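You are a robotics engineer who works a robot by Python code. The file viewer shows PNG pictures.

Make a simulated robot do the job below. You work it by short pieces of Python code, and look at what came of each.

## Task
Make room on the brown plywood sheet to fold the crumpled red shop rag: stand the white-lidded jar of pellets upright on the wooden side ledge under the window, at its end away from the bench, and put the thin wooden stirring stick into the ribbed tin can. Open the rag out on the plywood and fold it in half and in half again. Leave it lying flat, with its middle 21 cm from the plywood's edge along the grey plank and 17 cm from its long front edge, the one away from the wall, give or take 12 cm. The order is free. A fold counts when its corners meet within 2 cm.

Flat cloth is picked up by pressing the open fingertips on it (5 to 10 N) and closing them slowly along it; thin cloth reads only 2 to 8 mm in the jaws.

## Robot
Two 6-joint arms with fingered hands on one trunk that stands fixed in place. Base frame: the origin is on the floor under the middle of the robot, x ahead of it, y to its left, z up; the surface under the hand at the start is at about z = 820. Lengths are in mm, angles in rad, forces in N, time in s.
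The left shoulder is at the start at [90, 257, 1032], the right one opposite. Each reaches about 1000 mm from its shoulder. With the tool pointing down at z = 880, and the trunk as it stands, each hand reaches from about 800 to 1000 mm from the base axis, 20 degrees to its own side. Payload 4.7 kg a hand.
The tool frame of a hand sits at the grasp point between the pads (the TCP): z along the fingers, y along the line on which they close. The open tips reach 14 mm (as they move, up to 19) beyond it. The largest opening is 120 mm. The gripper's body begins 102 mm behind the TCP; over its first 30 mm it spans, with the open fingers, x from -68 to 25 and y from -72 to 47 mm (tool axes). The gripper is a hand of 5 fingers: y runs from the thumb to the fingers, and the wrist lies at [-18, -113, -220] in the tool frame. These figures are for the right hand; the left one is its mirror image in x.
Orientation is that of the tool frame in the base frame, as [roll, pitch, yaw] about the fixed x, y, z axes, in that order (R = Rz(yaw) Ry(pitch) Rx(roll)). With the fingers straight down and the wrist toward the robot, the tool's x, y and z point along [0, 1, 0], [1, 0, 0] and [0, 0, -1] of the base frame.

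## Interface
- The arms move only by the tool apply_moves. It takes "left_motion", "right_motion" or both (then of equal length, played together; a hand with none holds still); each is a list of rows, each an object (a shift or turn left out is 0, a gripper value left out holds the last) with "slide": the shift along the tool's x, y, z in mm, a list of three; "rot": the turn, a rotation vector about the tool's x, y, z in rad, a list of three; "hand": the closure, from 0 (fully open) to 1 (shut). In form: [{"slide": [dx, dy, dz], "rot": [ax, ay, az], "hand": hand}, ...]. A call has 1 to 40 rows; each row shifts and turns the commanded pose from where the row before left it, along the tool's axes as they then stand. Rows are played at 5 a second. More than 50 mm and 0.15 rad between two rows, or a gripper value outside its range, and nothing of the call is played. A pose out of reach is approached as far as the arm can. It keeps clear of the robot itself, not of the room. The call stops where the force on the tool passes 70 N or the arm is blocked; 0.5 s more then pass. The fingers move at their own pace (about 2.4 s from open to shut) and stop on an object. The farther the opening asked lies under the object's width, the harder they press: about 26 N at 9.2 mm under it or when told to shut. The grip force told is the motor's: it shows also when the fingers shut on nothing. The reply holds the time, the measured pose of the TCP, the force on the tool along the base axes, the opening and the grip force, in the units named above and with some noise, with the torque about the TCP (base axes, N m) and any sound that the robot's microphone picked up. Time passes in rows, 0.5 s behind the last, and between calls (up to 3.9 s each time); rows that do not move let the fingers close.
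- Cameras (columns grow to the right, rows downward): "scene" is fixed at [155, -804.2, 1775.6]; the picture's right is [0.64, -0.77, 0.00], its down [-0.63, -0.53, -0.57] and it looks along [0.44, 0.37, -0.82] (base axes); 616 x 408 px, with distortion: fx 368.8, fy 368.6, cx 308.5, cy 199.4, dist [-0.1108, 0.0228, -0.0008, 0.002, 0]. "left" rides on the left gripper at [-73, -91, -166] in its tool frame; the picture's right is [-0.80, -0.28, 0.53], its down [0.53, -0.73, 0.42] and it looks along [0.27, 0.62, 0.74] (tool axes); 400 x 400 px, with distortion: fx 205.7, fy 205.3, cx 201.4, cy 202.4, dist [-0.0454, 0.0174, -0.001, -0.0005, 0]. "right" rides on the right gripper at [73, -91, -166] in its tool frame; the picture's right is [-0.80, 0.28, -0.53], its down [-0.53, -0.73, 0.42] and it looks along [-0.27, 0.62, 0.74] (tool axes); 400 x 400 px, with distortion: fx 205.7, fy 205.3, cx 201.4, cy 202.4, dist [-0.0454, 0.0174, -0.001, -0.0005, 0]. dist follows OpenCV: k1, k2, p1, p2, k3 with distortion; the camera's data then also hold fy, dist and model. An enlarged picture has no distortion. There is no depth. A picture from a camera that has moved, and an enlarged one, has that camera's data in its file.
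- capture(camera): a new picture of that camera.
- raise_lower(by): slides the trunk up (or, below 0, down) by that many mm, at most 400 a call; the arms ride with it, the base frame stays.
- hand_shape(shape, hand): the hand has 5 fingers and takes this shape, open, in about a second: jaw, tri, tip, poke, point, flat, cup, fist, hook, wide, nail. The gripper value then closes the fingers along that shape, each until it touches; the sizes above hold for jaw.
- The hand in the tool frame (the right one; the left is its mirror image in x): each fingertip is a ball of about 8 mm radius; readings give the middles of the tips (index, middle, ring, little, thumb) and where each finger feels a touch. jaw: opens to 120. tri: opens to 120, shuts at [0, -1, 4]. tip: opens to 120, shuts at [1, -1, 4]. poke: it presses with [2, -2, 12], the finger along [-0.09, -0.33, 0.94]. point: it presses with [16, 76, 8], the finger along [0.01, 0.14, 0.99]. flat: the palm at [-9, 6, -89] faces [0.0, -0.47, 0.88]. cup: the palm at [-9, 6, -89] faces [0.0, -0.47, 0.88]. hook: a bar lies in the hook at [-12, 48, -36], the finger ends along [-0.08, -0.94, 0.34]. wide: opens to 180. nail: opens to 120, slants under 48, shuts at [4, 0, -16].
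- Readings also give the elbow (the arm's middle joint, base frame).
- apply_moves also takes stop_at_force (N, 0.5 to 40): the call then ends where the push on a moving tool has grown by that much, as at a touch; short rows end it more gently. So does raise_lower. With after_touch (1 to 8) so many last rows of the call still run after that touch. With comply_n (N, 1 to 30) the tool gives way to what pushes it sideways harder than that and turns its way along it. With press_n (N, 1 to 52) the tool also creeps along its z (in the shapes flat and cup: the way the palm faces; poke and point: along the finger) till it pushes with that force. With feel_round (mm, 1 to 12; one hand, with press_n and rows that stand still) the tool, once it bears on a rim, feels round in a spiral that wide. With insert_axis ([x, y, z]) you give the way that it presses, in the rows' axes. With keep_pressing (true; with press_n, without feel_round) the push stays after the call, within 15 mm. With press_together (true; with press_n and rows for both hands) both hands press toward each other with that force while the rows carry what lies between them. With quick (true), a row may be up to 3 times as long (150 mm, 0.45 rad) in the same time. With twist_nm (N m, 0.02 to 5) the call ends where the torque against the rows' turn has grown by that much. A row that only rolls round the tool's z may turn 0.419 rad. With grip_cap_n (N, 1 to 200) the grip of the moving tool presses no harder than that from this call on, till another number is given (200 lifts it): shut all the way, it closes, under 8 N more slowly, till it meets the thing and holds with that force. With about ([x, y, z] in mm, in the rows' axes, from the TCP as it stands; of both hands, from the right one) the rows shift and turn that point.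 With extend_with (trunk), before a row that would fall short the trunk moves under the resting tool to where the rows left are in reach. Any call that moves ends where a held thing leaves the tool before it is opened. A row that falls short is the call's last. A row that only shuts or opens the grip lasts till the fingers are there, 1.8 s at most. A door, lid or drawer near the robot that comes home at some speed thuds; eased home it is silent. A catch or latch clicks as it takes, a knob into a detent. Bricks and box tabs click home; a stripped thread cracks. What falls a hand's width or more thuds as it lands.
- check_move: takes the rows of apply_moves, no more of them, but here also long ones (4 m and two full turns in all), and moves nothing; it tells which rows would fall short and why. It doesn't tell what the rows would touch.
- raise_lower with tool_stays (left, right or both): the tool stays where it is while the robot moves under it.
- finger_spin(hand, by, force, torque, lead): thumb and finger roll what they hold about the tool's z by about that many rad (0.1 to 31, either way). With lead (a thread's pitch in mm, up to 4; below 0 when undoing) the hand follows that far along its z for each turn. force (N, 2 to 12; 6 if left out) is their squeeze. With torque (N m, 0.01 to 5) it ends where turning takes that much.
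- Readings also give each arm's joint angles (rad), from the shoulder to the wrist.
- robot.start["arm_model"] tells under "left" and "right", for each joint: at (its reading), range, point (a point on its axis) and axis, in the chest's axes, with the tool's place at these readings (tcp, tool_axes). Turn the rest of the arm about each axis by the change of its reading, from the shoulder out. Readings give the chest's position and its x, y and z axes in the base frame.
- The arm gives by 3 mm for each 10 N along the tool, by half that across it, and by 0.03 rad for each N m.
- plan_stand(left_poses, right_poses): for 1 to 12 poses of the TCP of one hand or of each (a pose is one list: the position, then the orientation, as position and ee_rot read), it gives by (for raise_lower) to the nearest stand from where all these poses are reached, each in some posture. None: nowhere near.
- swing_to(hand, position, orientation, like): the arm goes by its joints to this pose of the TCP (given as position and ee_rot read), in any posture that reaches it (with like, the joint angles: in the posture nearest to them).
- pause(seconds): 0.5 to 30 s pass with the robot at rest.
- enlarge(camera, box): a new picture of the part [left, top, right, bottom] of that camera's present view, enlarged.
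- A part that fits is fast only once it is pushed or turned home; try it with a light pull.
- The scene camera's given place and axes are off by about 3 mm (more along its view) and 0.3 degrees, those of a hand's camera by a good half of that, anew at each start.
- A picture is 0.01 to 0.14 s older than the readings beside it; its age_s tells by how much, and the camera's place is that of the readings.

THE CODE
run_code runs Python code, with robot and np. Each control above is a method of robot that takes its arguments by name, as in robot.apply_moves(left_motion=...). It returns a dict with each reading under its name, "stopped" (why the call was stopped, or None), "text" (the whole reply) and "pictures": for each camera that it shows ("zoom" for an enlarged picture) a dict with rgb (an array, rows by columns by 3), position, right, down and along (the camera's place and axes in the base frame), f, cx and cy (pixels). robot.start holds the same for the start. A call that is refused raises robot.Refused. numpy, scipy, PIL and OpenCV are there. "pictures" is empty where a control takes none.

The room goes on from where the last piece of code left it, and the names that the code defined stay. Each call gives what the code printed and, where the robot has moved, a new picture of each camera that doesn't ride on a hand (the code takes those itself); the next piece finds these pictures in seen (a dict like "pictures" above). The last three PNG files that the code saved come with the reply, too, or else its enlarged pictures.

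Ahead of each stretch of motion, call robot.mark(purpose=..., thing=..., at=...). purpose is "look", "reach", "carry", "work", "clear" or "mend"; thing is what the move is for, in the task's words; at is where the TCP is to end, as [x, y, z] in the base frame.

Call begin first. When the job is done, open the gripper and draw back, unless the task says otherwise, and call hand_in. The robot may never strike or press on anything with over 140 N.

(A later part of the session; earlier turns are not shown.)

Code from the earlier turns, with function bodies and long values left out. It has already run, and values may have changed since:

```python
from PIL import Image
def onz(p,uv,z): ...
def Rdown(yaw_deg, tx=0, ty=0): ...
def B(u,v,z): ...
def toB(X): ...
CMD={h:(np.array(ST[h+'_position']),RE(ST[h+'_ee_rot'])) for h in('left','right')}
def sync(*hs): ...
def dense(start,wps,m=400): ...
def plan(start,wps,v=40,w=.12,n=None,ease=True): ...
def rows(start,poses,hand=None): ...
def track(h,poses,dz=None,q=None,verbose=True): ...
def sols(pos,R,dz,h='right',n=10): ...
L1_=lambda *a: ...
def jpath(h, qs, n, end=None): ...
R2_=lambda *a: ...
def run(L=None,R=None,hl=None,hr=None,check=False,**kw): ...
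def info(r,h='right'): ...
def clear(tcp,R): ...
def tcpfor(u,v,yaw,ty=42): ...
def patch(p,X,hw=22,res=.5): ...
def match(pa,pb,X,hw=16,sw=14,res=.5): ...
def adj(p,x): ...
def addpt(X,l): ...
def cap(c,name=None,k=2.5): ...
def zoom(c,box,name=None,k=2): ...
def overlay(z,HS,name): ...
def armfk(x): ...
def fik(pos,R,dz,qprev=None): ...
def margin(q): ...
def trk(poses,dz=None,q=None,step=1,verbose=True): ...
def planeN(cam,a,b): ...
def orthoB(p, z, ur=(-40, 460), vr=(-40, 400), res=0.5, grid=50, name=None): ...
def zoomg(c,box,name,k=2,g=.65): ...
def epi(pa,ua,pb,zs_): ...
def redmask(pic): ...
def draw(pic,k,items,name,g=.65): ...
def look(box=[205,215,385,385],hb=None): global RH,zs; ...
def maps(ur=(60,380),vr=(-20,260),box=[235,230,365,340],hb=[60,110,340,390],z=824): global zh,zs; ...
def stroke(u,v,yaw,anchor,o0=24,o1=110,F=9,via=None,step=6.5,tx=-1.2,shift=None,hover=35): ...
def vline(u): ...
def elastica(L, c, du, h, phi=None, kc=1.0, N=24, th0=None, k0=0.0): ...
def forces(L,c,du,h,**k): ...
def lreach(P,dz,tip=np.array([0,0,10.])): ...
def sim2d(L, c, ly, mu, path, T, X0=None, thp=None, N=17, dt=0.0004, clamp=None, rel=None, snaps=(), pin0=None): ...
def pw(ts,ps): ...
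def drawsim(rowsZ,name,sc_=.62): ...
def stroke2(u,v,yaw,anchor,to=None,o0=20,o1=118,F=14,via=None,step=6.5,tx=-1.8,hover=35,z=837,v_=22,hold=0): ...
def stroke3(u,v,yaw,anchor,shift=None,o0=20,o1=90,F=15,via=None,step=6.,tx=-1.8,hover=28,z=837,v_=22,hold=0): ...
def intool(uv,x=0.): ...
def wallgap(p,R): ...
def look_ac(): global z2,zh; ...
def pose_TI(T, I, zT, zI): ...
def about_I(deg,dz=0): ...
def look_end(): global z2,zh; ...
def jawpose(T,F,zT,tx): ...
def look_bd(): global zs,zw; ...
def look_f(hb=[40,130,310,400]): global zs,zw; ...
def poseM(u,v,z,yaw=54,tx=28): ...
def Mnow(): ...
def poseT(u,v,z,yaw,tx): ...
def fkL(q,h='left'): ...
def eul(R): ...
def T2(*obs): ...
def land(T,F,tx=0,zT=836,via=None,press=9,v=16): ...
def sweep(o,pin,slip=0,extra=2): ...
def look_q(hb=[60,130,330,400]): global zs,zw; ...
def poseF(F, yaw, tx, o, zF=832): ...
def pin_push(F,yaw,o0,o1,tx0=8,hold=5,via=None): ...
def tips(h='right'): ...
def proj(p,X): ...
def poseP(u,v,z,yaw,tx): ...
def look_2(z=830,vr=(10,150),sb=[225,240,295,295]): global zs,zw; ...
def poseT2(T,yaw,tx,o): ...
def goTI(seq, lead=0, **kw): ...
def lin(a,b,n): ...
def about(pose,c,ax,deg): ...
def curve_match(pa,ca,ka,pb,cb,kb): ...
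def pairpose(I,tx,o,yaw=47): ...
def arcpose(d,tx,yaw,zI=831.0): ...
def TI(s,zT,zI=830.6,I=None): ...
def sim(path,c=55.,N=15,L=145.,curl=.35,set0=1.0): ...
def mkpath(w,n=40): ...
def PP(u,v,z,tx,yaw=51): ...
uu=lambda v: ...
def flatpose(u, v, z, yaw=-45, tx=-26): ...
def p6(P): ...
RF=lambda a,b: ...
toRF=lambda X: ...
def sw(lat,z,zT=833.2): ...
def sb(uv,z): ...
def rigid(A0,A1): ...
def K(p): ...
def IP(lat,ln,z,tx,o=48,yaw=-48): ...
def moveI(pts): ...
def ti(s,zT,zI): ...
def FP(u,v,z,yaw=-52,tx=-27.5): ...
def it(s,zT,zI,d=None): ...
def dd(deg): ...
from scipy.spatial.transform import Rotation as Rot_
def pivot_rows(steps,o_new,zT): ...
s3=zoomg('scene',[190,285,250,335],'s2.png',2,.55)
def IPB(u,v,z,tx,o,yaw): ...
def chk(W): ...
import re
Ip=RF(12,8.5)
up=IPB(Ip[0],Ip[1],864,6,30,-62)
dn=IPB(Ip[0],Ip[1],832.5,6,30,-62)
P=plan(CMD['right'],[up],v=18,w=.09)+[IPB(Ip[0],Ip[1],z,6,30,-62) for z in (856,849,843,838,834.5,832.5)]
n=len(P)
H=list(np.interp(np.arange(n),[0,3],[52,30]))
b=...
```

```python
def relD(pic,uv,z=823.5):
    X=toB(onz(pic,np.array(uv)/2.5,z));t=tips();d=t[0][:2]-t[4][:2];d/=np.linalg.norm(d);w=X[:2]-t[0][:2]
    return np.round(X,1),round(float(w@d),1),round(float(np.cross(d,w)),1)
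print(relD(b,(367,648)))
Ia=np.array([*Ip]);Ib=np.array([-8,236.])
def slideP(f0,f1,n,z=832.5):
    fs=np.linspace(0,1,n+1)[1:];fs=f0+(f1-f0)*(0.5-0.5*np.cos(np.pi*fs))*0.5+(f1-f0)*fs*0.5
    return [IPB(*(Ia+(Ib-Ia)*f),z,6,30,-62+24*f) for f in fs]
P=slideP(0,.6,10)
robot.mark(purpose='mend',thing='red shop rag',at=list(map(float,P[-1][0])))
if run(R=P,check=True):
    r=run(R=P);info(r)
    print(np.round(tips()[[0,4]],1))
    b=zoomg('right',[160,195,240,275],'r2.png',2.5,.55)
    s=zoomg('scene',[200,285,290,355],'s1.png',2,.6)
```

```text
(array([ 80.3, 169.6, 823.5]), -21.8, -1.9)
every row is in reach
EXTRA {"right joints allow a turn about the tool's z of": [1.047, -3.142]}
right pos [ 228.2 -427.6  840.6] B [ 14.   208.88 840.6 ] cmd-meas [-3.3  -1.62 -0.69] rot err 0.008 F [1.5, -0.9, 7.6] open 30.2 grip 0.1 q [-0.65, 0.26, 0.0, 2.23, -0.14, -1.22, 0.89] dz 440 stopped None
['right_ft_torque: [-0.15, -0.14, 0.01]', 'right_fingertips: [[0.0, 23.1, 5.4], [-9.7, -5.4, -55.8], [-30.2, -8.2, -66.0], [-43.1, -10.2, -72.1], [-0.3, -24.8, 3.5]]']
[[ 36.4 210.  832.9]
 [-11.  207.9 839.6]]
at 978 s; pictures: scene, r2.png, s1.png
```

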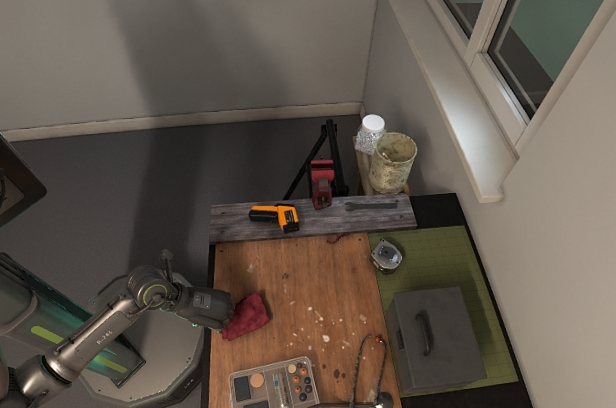

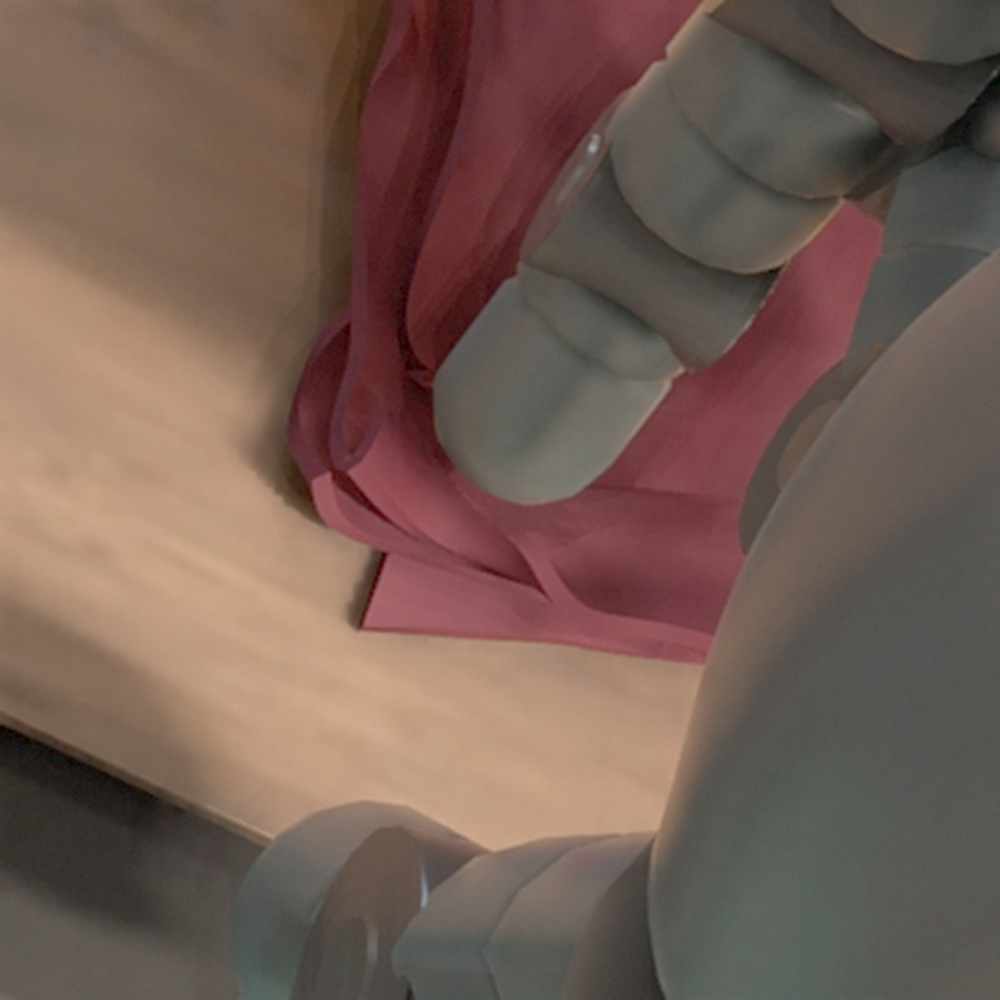

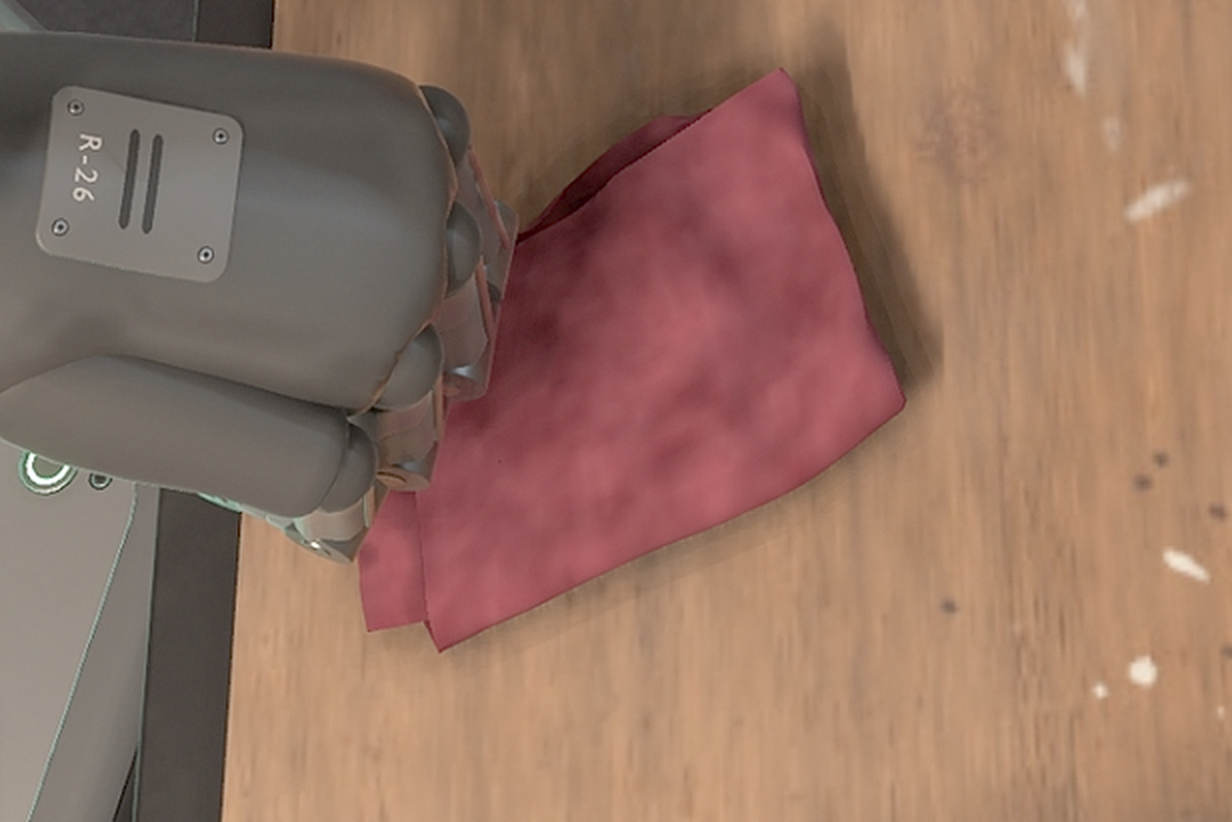

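```python
print(relD(b,(361,629)))
Ia2=Ia+(Ib-Ia)*.6;Ib2=np.array([-13,238.])
fs=np.array([.06,.18,.34,.52,.7,.85,.95,1])
P=[IPB(*(Ia2+(Ib2-Ia2)*f),832.5-f*.7,6,30,-47.6+9.6*f) for f in fs]
robot.mark(purpose='mend',thing='red shop rag',at=list(map(float,P[-1][0])))
if run(R=P,check=True):
    r=run(R=P);info(r)
    print(np.round(tips()[[0,4]],1))
    b=zoomg('right',[160,195,240,275],'r2.png',2.5,.55)
    s=zoomg('scene',[180,295,270,365],'s1.png',2,.6)
```

```text
(array([ 15.4, 205.9, 823.5]), -21.2, -3.2)
every row is in reach
EXTRA {"right joints allow a turn about the tool's z of": [1.396, -2.967]}
right pos [ 170.9 -413.1  837.8] B [-36.77 239.14 837.8 ] cmd-meas [-0.54 -2.45  1.41] rot err 0.006 F [0.7, 0.0, 3.2] open 30.7 grip 0.0 q [-0.81, 0.26, 0.0, 2.25, -0.08, -1.01, 0.72] dz 441 stopped None
['right_ft_torque: [-0.09, -0.02, 0.0]', 'right_fingertips: [[0.0, 23.1, 5.4], [-9.7, -5.4, -55.8], [-30.2, -8.2, -66.0], [-43.1, -10.2, -72.1], [-0.3, -24.8, 3.5]]']
[[-14.5 236.4 830.1]
 [-61.6 242.4 836.8]]
at 980 s; pictures: scene, r2.png, s1.png
```

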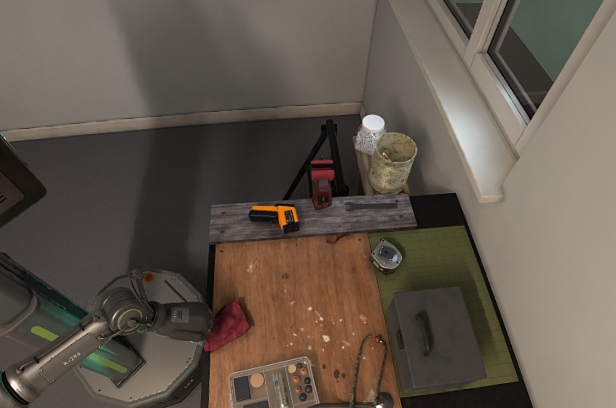

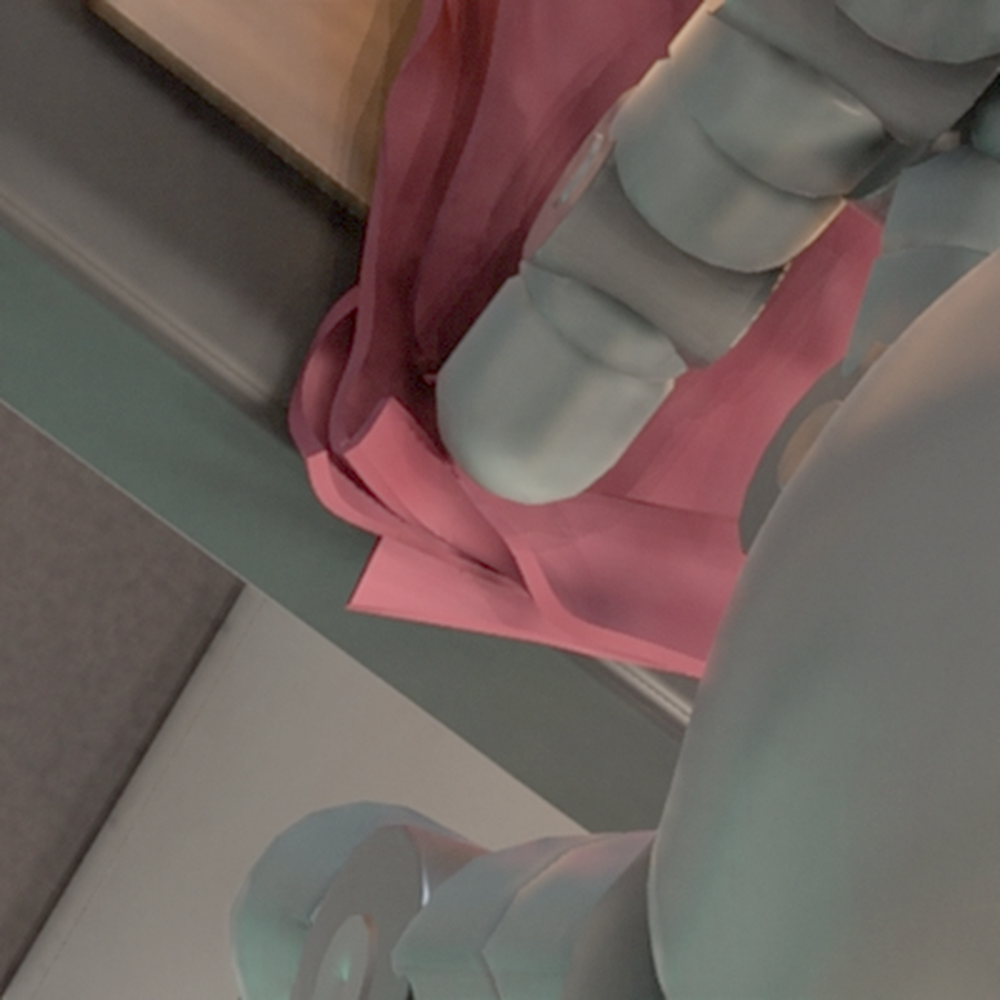

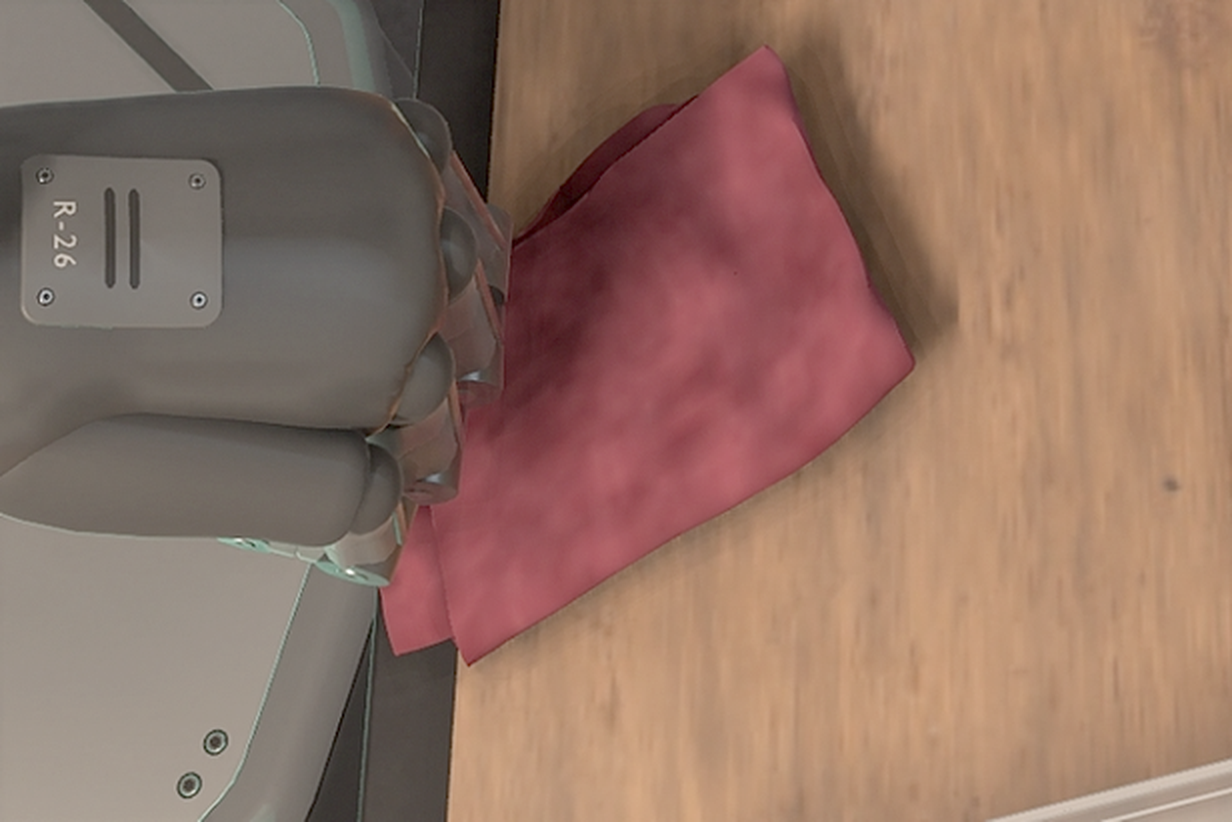

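```python
for z in (818,821,824): print(z,relD(b,(348,607),z))
for uv in [(0,215),(285,425),(600,670),(690,728)]: print([np.round(toB(onz(b,np.array(uv)/2.5,z)),1) for z in (816,813)])
for uv in [(90,0),(368,205)]: print('ply',np.round(toB(onz(b,np.array(uv)/2.5,820)),1))
for n,uv,z in [('B',(317,455),833),('Brim',(345,520),830),('A',(392,398),836),('Akink',(570,630),828)]: print(n,relD(b,uv,z))
```

```text
818 (array([-34.6, 235.8, 818. ]), -19.8, -3.2)
821 (array([-35.9, 234.9, 821. ]), -21.0, -4.2)
824 (array([-37.2, 234. , 824. ]), -22.2, -5.3)
[array([-24.1, 192.8, 816. ]), array([-22.6, 193. , 813. ])]
[array([-23.6, 223.4, 816. ]), array([-22.2, 224.1, 813. ])]
[array([-24.1, 259.9, 816. ]), array([-22.6, 261.2, 813. ])]
[array([-23.3, 270.3, 816. ]), array([-21.8, 271.7, 813. ])]
ply [ -4.5 187.7 820. ]
ply [ -3.3 218.4 820. ]
B (array([-32.4, 222.8, 833. ]), -16.0, -15.8)
Brim (array([-34. , 228.3, 830. ]), -18.3, -10.5)
A (array([-25.9, 224.9, 836. ]), -9.8, -12.8)
Akink (array([-28.7, 250.8, 828. ]), -15.9, 12.4)
at 980 s; pictures: none, as the robot has not moved
```

```python
t=tips();I0=t[0].copy();dT=(t[4][:2]-t[0][:2]);dT/=-dT[0]
def TIu(uT,zT,uI,zI=828.3):
    return ((uT,I0[1]+dT[1]*(I0[0]-uT),zT),(uI,I0[1]+dT[1]*(I0[0]-uI),zI))
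seq=[TIu(-61.5,833,-14.8),TIu(-62,827,-15.3),TIu(-62,821,-16),TIu(-59,816,-16.6),TIu(-55.5,813.5,-17),TIu(-51.5,812.7,-17.2),TIu(-47.5,812.7,-17.4)]
keep=CMD['right'];P,H=goTI(seq);CMD['right']=keep
print(np.round(H,1),[np.round(toB(p),1) for p,_ in P])
H[0]=H[1]=H[2]=30
if run(R=P,check=True):
    robot.mark(purpose='mend',thing='red shop rag',at=list(map(float,P[-1][0])))
    H2=[30]+H
    r=run(R=P+[P[-1]],hr=[1-h/120 for h in H2]);info(r)
    print(np.round(tips()[[0,4]],1))
    b=zoomg('right',[160,195,240,275],'r2.png',2.5,.55)
    s=zoomg('scene',[180,295,270,365],'s1.png',2,.6)
```

```text
[29.3 29.1 28.9 26.5 23.5 19.9 16.1] [array([-37. , 239.2, 835. ]), array([-38. , 239.3, 832.2]), array([-38.8, 239.4, 829.2]), array([-38.1, 239.3, 826.7]), array([-36.9, 239.2, 825.4]), array([-35.2, 238.9, 825. ]), array([-33.5, 238.7, 824.9])]
every row is in reach
EXTRA {"right joints allow a turn about the tool's z of": [0.175, -0.524]}
right pos [ 174.9 -413.1  823.9] B [-33.94 236.32 823.9 ] cmd-meas [-1.4  -2.01  1.04] rot err 0.006 F [-0.4, 0.2, 4.6] open 17.2 grip 0.0 q [-0.93, -0.03, 0.0, 1.92, -1.74, -0.33, 2.02] dz 441 stopped None
['right_ft_torque: [-0.02, -0.09, 0.01]', 'right_fingertips: [[1.2, 16.7, 4.4], [-9.9, -4.5, -55.7], [-29.5, -9.2, -65.2], [-43.1, -10.2, -72.1], [-0.3, -17.5, 3.3]]']
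[[-17.5 233.2 828.2]
 [-47.5 238.1 812.5]]
at 983 s; pictures: scene, r2.png, s1.png
```

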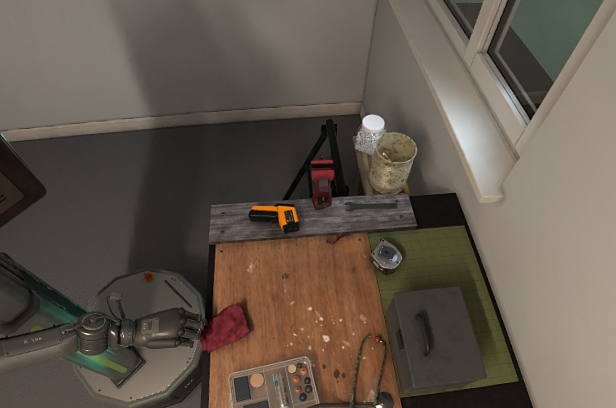

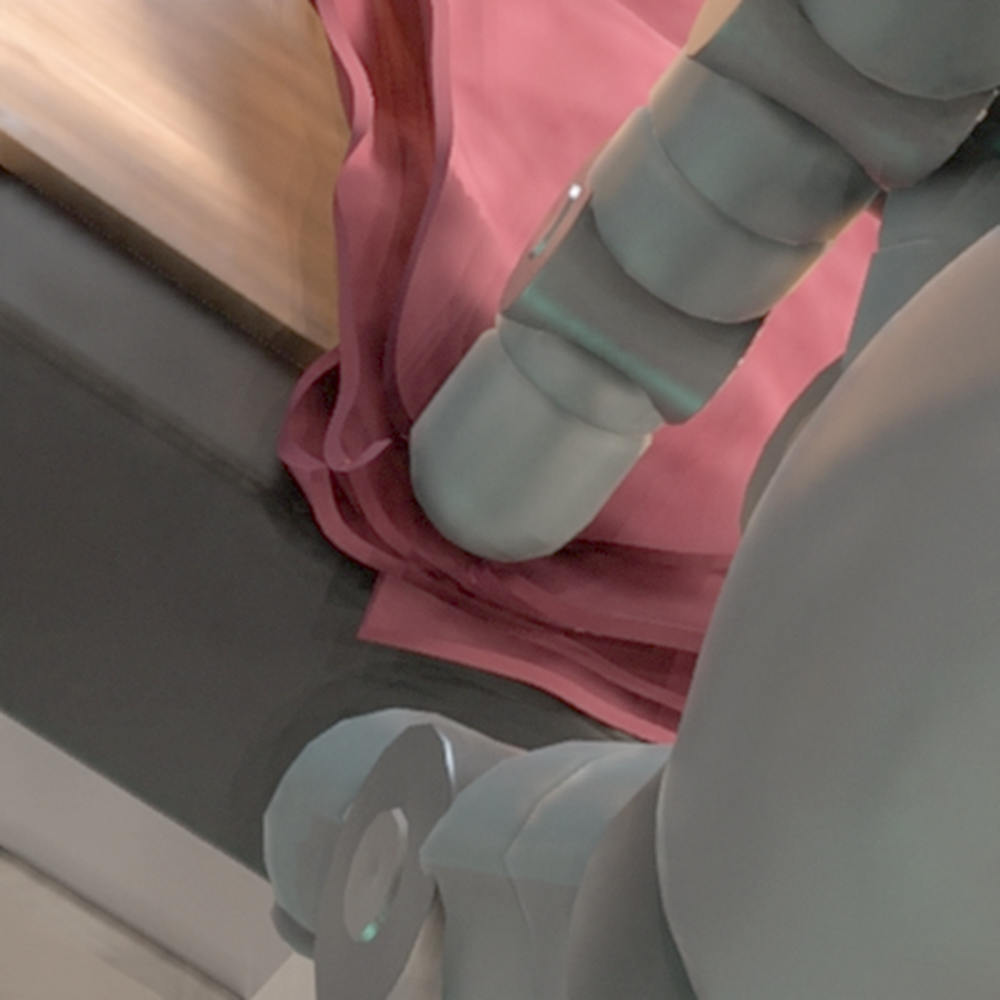

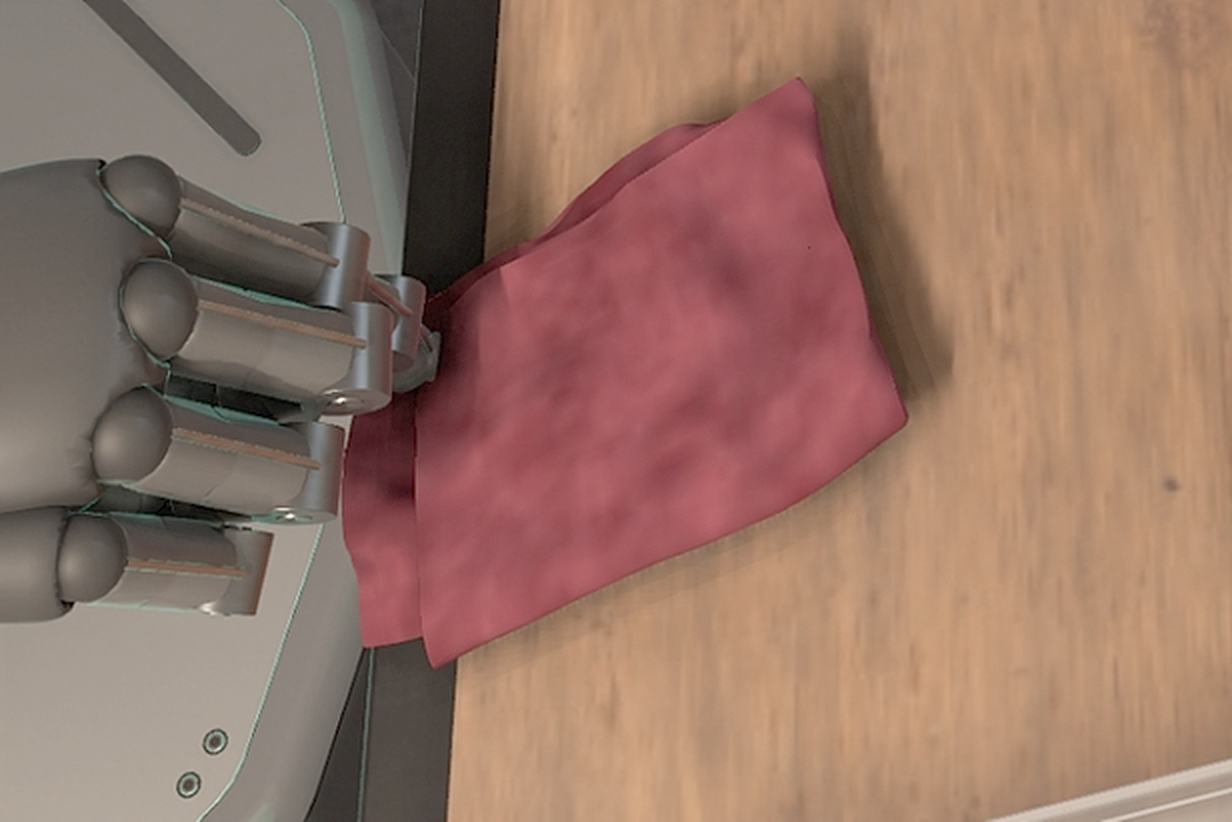

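```python
for z in (816,818,820,822,824): print(z,relD(b,(358,636),z))
print(np.round(toB(b['position']),1))
for uv in [(0,310),(270,490)]: print([np.round(toB(onz(b,np.array(uv)/2.5,z)),1) for z in (816,813)])
for uv in [(0,130),(335,345)]: print('ply',np.round(toB(onz(b,np.array(uv)/2.5,820)),1))
for uv in [(0,167),(312,368)]: print('plybot',[np.round(toB(onz(b,np.array(uv)/2.5,z)),1) for z in (817,816,815)])
for uv in [(345,450),(345,540),(364,646)]: print('openedge',np.round(toB(onz(s,np.array(uv)/2,824)),1))
```

```text
816 (array([-32., 230., 816.]), -13.8, -5.5)
818 (array([-35.1, 229.1, 818. ]), -16.8, -6.9)
820 (array([-38.3, 228.2, 820. ]), -19.7, -8.3)
822 (array([-41.4, 227.4, 822. ]), -22.7, -9.7)
824 (array([-44.6, 226.5, 824. ]), -25.7, -11.0)
[-202.9  182.1  924.5]
[array([-21. , 192.4, 816. ]), array([-16. , 192.6, 813. ])]
[array([-20.9, 219.2, 816. ]), array([-15.9, 220.2, 813. ])]
ply [ -2.8 184.1 820. ]
ply [ -0.6 219.5 820. ]
plybot [array([ -2.8, 186. , 817. ]), array([ -0.9, 186. , 816. ]), array([  1., 186., 815.])]
plybot [array([ -1. , 219.1, 817. ]), array([  0.9, 219.4, 816. ]), array([  2.8, 219.8, 815. ])]
openedge [-31.1 253.6 824. ]
openedge [-29.4 273.6 824. ]
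openedge [-23.2 297.  824. ]
at 983 s; pictures: none, as the robot has not moved
```

```python
sync('right')
P=[IPB(-17.5,233.3,832,-27,17,-37),IPB(-17.5,233.3,839,-22,17,-37),IPB(-17.5,233,847,-17,17,-38),IPB(-17,230.5,852,-14,17,-39),IPB(-16.5,228.5,853,-13,17,-40)]
print(np.round(toB(CMD['right'][0]),1),[np.round(toB(p),1) for p,_ in P], (Rot_.from_matrix(P[0][1]@CMD['right'][1].T)).magnitude())
if run(R=P,check=True):
    robot.mark(purpose='mend',thing='red shop rag',at=list(map(float,P[-1][0])))
    r=run(R=P);info(r)
    print(np.round(tips()[[0,4]],1))
    b2=zoomg('right',[160,205,240,285],'r2.png',2.5,.55)
    s=zoomg('scene',[180,295,270,365],'s1.png',2,.6)
```

```text
[-33.9 236.3 823.9] [array([-34.5, 236.2, 828.8]), array([-34.7, 236.2, 837.3]), array([-34.8, 235.6, 846.9]), array([-34.4, 232.8, 852.8]), array([-33.9, 230.5, 854.1])] 0.04769279512595645
every row is in reach
EXTRA {"right joints allow a turn about the tool's z of": [0.349, -3.142]}
right pos [ 176.5 -410.7  853.2] B [-34.51 233.49 853.2 ] cmd-meas [2.54 1.66 0.89] rot err 0.007 F [-0.1, 0.0, -0.6] open 16.6 grip 0.0 q [-0.92, 0.04, 0.0, 2.19, -0.49, -0.6, 0.85] dz 441 stopped None
['right_ft_torque: [-0.01, 0.07, -0.01]', 'right_fingertips: [[0.6, 15.5, 4.7], [-9.9, -4.5, -55.7], [-29.5, -9.2, -65.2], [-43.1, -10.2, -72.1], [0.1, -17.9, 4.0]]']
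[[-18.5 231.4 852.1]
 [-51.  234.9 845.3]]
at 985 s; pictures: scene, r2.png, s1.png
```

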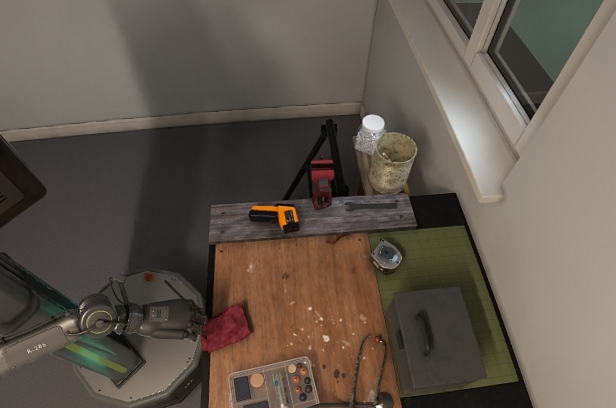

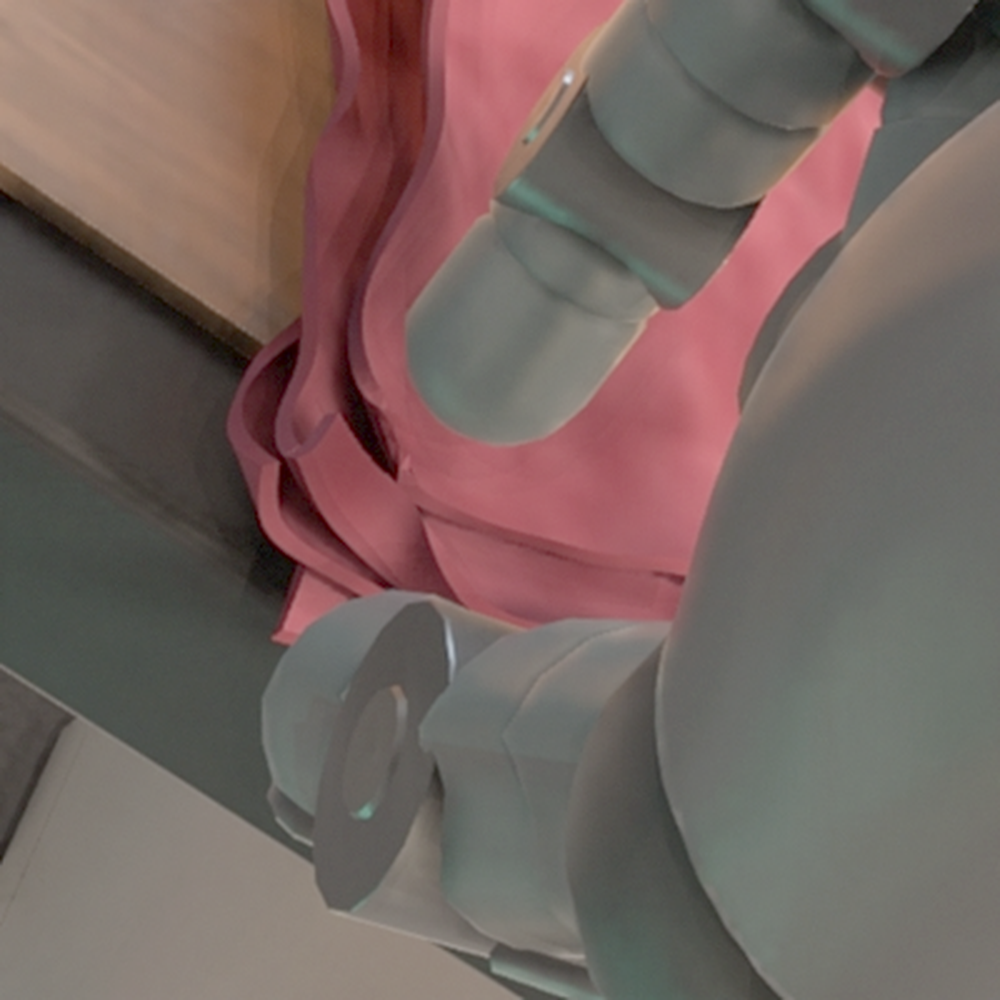

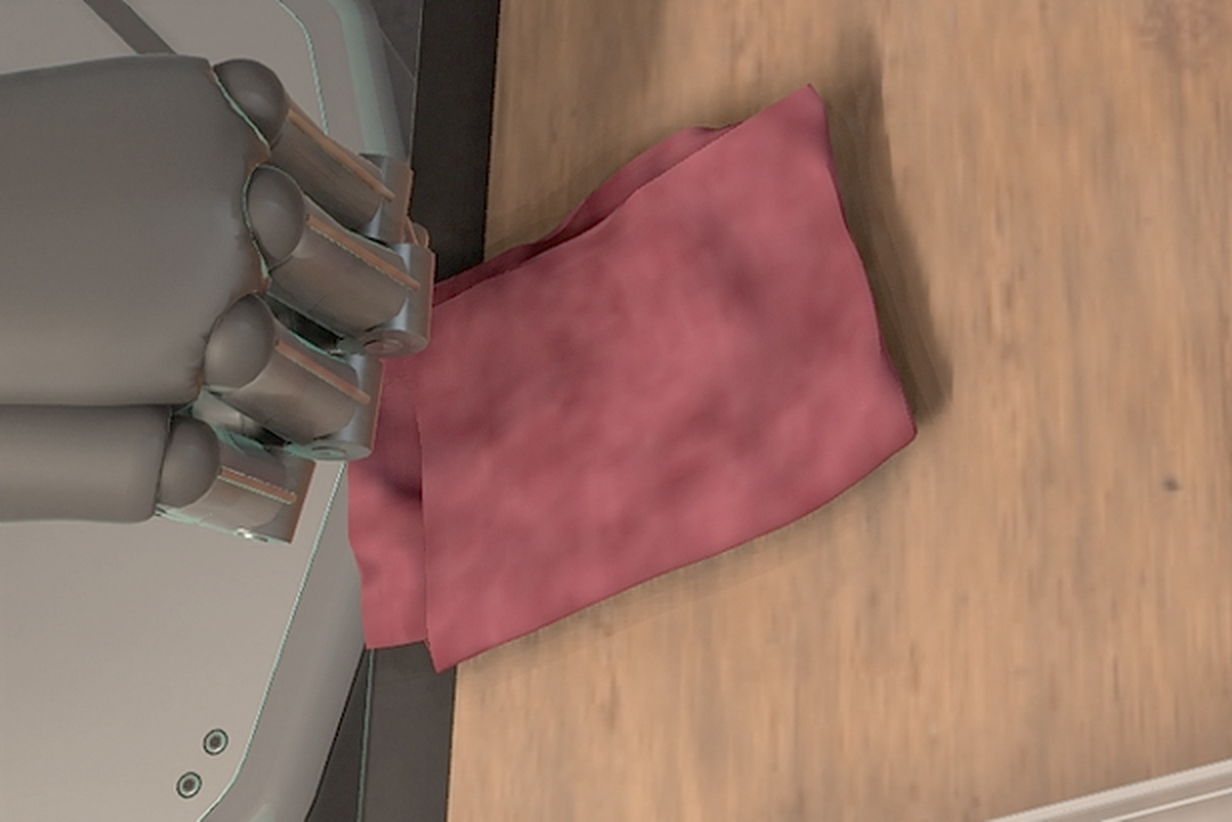

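```python
b3=zoomg('right',[174,228,206,260],'r3.png',2.5,.5)
for z in (819,822,825): print(z,relD(b2,(273,638),z))
for z in (830,834,838): print('C',z,relD(b2,(400,478),z))
```

```text
819 (array([-29.8, 231.7, 819. ]), -11.3, -0.9)
822 (array([-32.2, 230.7, 822. ]), -13.5, -2.2)
825 (array([-34.5, 229.6, 825. ]), -15.7, -3.5)
C 830 (array([-16.1, 233.6, 830. ]), 2.1, 2.4)
C 834 (array([-19.8, 232. , 834. ]), -1.4, 0.5)
C 838 (array([-23.5, 230.5, 838. ]), -4.9, -1.4)
at 985 s; pictures: r3.png
```

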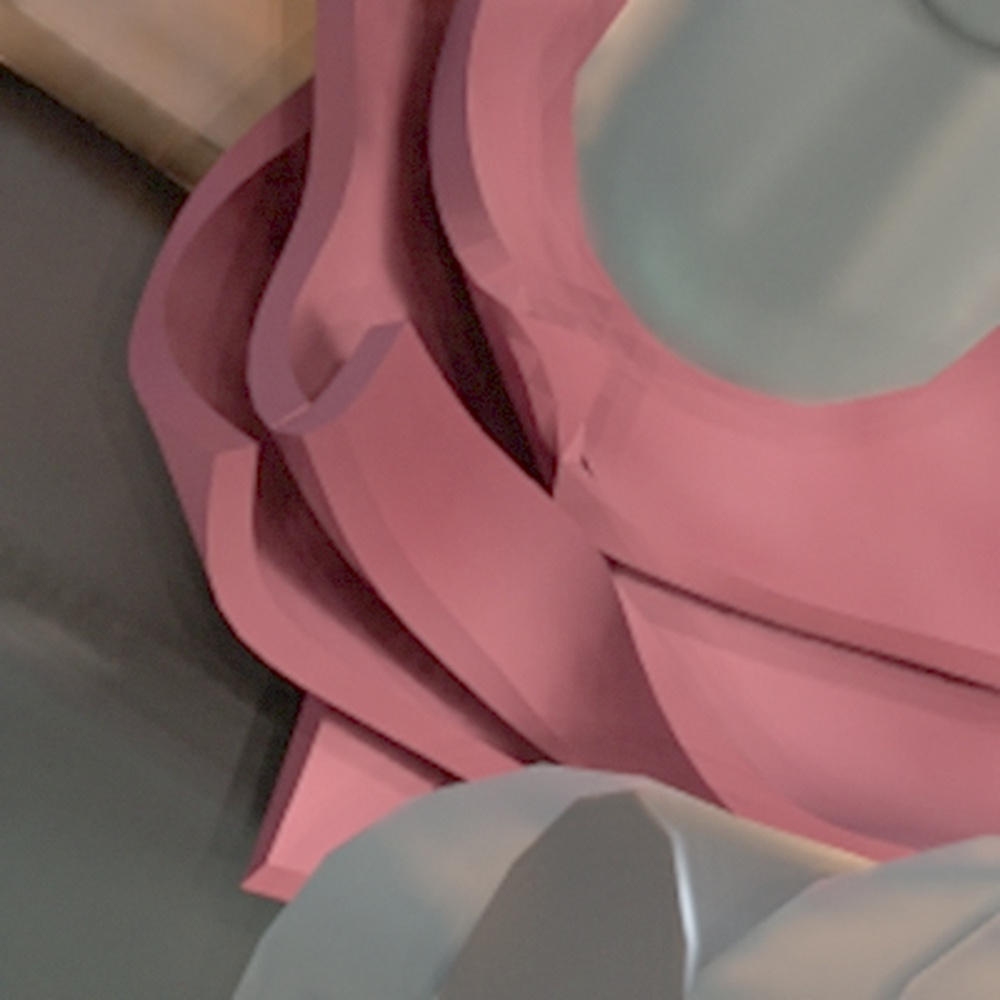

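```python
acc=[]
for i in range(4):
    q=zoom('right',[183,231,201,249]);acc.append(q['rgb'].astype(float))
g=np.mean(acc,0)[:,:,0];lo,hi=np.percentile(g,25),np.percentile(g,99)
Image.fromarray((np.clip((g-lo)/(hi-lo),0,1)*255).astype(np.uint8)).resize((1000,1000),Image.LANCZOS).save('r3.png')
```

```text
at 985 s; pictures: r3.png
```

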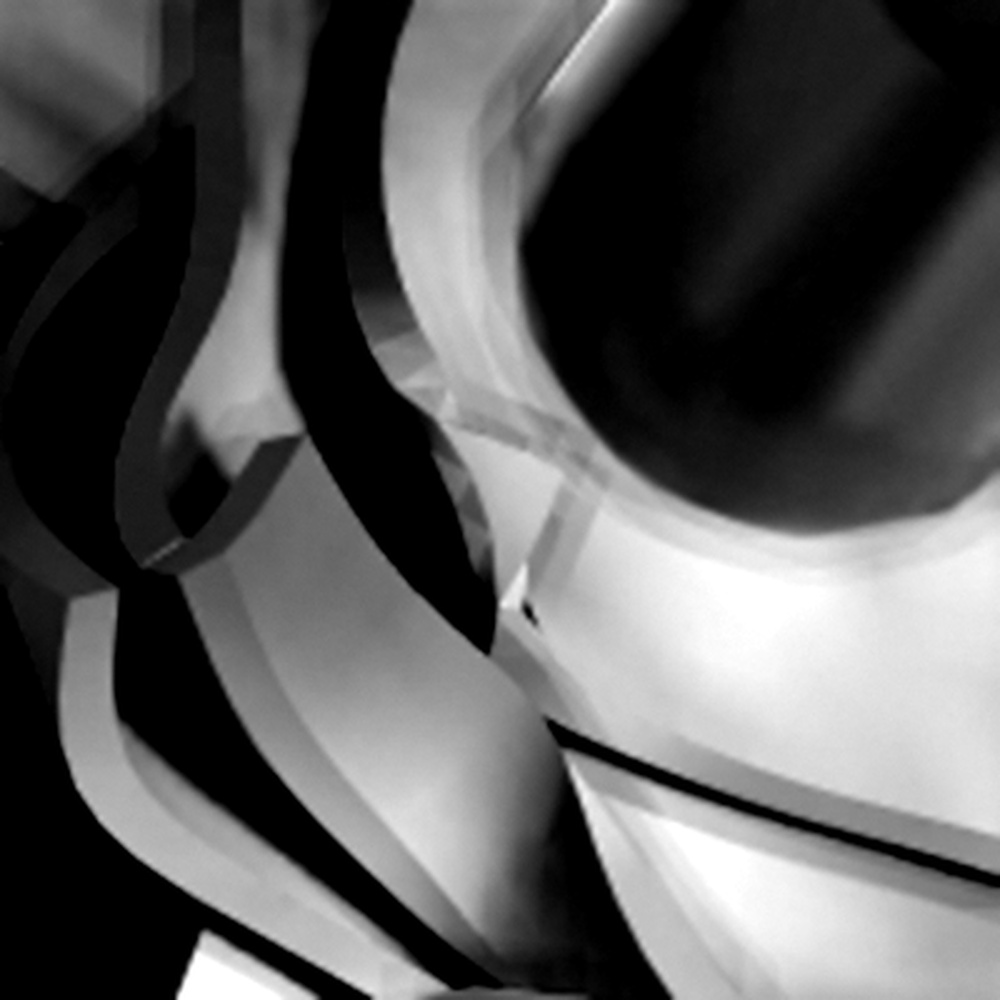

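```python
for z in (831,835,839): print('Ctip',z,relD(b2,(414,431),z)[0])
P=[IPB(-15.5,226,850,-17,21,-40),IPB(-15,225.5,843,-21,25,-40),IPB(-15,225.5,836,-23,25,-40),IPB(-15,225.5,831,-24,25,-40),IPB(-15,225.5,828,-24,25,-40),IPB(-15,225.5,827,-24,25,-40)]
if run(R=P,check=True):
    robot.mark(purpose='mend',thing='red shop rag',at=list(map(float,P[-1][0])))
    r=run(R=P,hr=[1-25/120]*len(P));info(r)
    print(np.round(tips()[[0,4]],1))
    b=zoomg('right',[160,205,240,285],'r2.png',2.5,.55)
    s=zoomg('scene',[180,295,270,365],'s1.png',2,.6)
```

```text
Ctip 831 [-11.4 232.9 831. ]
Ctip 835 [-15.2 231.4 835. ]
Ctip 839 [-19.  229.9 839. ]
every row is in reach
EXTRA {"right joints allow a turn about the tool's z of": [0.175, -0.349]}
right pos [ 177.9 -406.2  824.5] B [-36.7  229.31 824.5 ] cmd-meas [ 1.61  0.49 -1.39] rot err 0.004 F [-0.3, -0.4, 5.9] open 25.3 grip 0.0 q [-0.92, -0.04, 0.0, 1.98, -1.25, -0.34, 1.52] dz 441 stopped None
['right_ft_torque: [-0.11, -0.09, -0.01]', 'right_fingertips: [[0.0, 21.8, 4.8], [-9.9, -4.5, -55.7], [-29.5, -9.2, -65.2], [-43.1, -10.2, -72.1], [0.4, -21.7, 2.6]]']
[[-14.9 227.5 829. ]
 [-55.4 230.5 813.2]]
at 986 s; pictures: scene, r2.png, s1.png
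```

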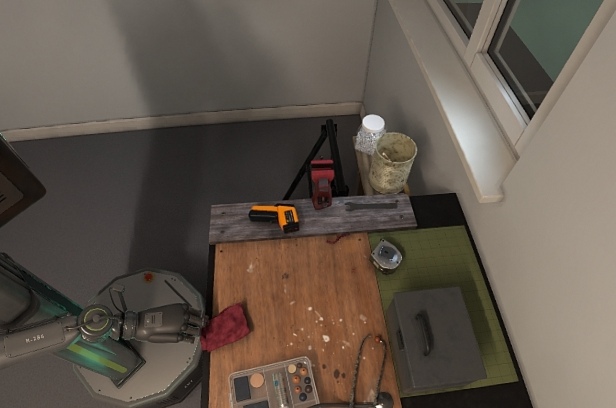

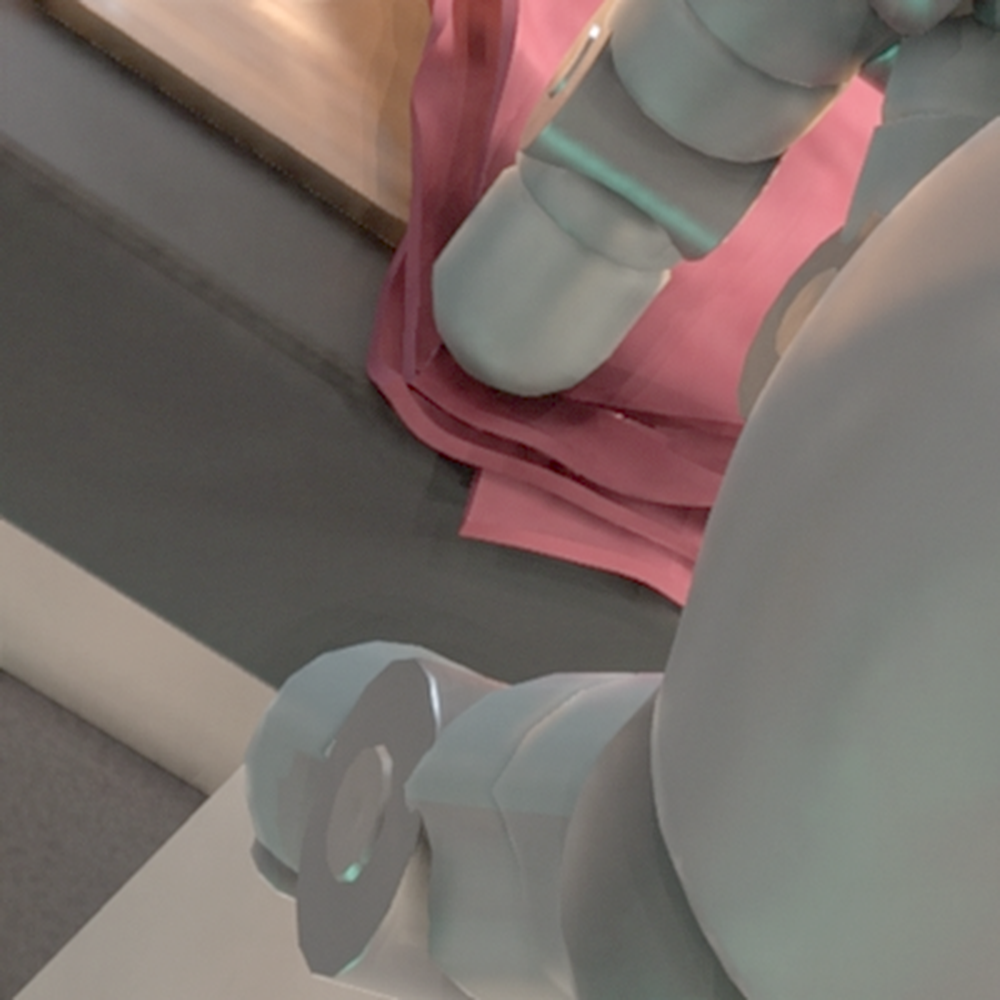

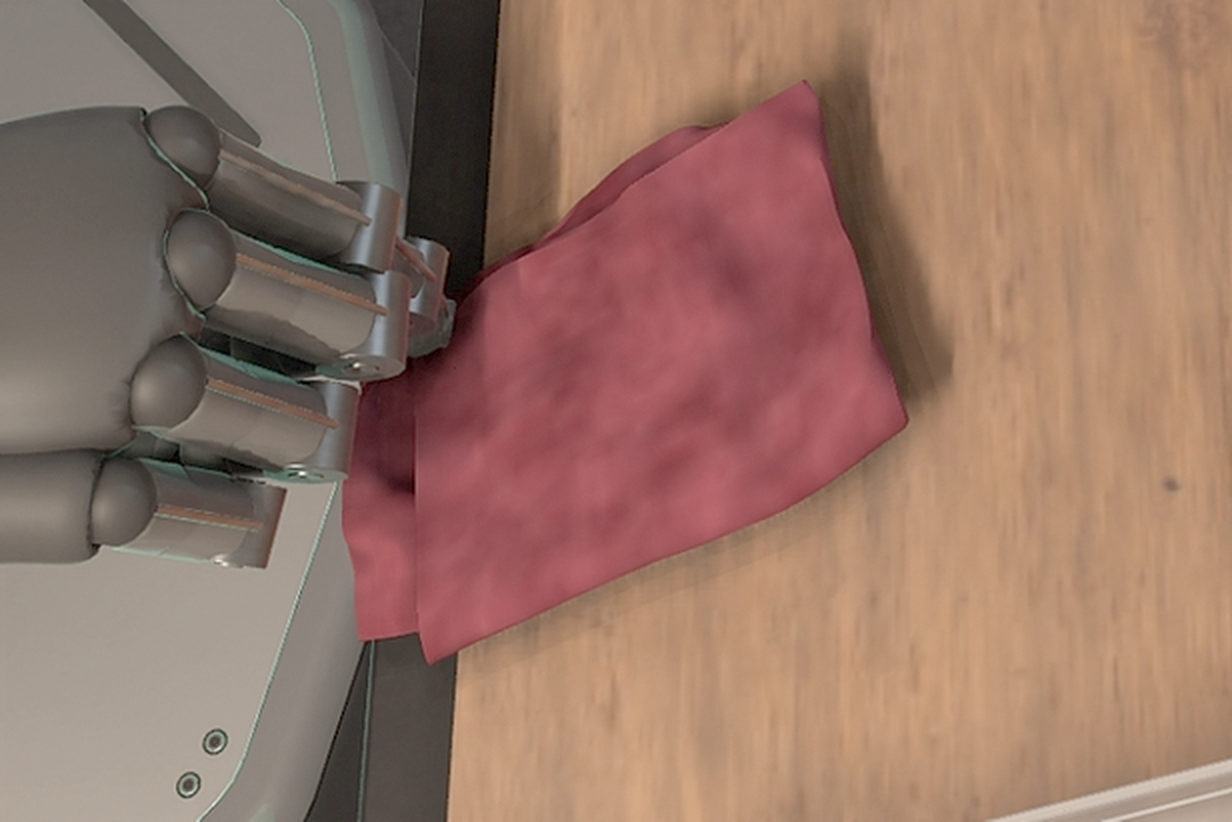

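```python
for z in (816,818,820,822): print(z,relD(b,(460,535),z))
for uv in [(500,475),(600,510),(420,440)]: print('Bedge',[relD(b,uv,z)[0] for z in (822,826)])
for uv in [(0,145),(365,385)]: print([np.round(toB(onz(b,np.array(uv)/2.5,z)),1) for z in (816,813)])
```

```text
816 (array([-30.9, 231.5, 816. ]), -16.2, 2.8)
818 (array([-33.5, 230.5, 818. ]), -18.8, 1.6)
820 (array([-36.2, 229.5, 820. ]), -21.4, 0.4)
822 (array([-38.9, 228.4, 822. ]), -24.0, -0.8)
Bedge [array([-29.3, 230.9, 822. ]), array([-35. , 228.8, 826. ])]
Bedge [array([-25.6, 240.8, 822. ]), array([-31.3, 238.3, 826. ])]
Bedge [array([-31.4, 223.2, 822. ]), array([-37. , 221.4, 826. ])]
[array([-21.2, 183.2, 816. ]), array([-17. , 183.6, 813. ])]
[array([-20.8, 219.9, 816. ]), array([-16.6, 221.1, 813. ])]
at 986 s; pictures: none, as the robot has not moved
```

```python
t=tips();I0=t[0].copy();dT=(t[4][:2]-t[0][:2]);dT/=-dT[0]
zI=827.5
seq=[TIu(-51.5,811.5,-14.9,zI),TIu(-47.5,810.5,-15.2,zI),TIu(-43.7,810.7,-15.4,zI),TIu(-40.8,813,-15.4,zI),TIu(-39,817,-15.2,zI),TIu(-39.8,820,-15.2,zI)]
keep=CMD['right'];P,H=goTI(seq);CMD['right']=keep
corr=B(0,-1.3,0)-B(0,0,0)
P=[(p+corr,R) for p,R in P]
print(np.round(H,1),[np.round(toB(p),1) for p,_ in P])
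H[-1]=H[-2]
if run(R=P,check=True):
    robot.mark(purpose='mend',thing='red shop rag',at=list(map(float,P[-1][0])))
    H2=[25]+H[:-1]
    r=run(R=P,hr=[1-h/120 for h in H2],grip_cap_n=8);info(r)
    print(np.round(tips()[[0,4]],1))
    b=zoomg('right',[170,210,230,270],'r2.png',2.5,.55)
    s=zoomg('scene',[180,295,270,365],'s1.png',2,.6)
```

```text
[22.  18.6 15.  11.3  8.1  7.8] [array([-34.9, 227.9, 822.8]), array([-33.3, 227.8, 822.3]), array([-31.7, 227.6, 822.3]), array([-30.2, 227.5, 823.5]), array([-28.8, 227.4, 825.6]), array([-28.7, 227.4, 827.1])]
every row is in reach
EXTRA {"right joints allow a turn about the tool's z of": [0.349, -0.524]}
right pos [ 185.8 -412.3  829.8] B [-26.8  228.04 829.8 ] cmd-meas [-0.93  1.82 -2.66] rot err 0.009 F [0.5, -1.3, 6.8] open 9.1 grip 5.0 q [-0.9, -0.0, 0.0, 2.05, -0.88, -0.41, 1.19] dz 441 stopped None
['right_ft_torque: [-0.08, -0.07, -0.02]', 'right_fingertips: [[1.0, 11.2, 3.8], [-10.1, -4.1, -61.7], [-29.2, -8.1, -70.8], [-41.6, -9.4, -78.4], [0.4, -6.3, 0.7]]']
[[-15.1 226.  830.1]
 [-32.5 228.2 827. ]]
at 989 s; pictures: scene, r2.png, s1.png
```

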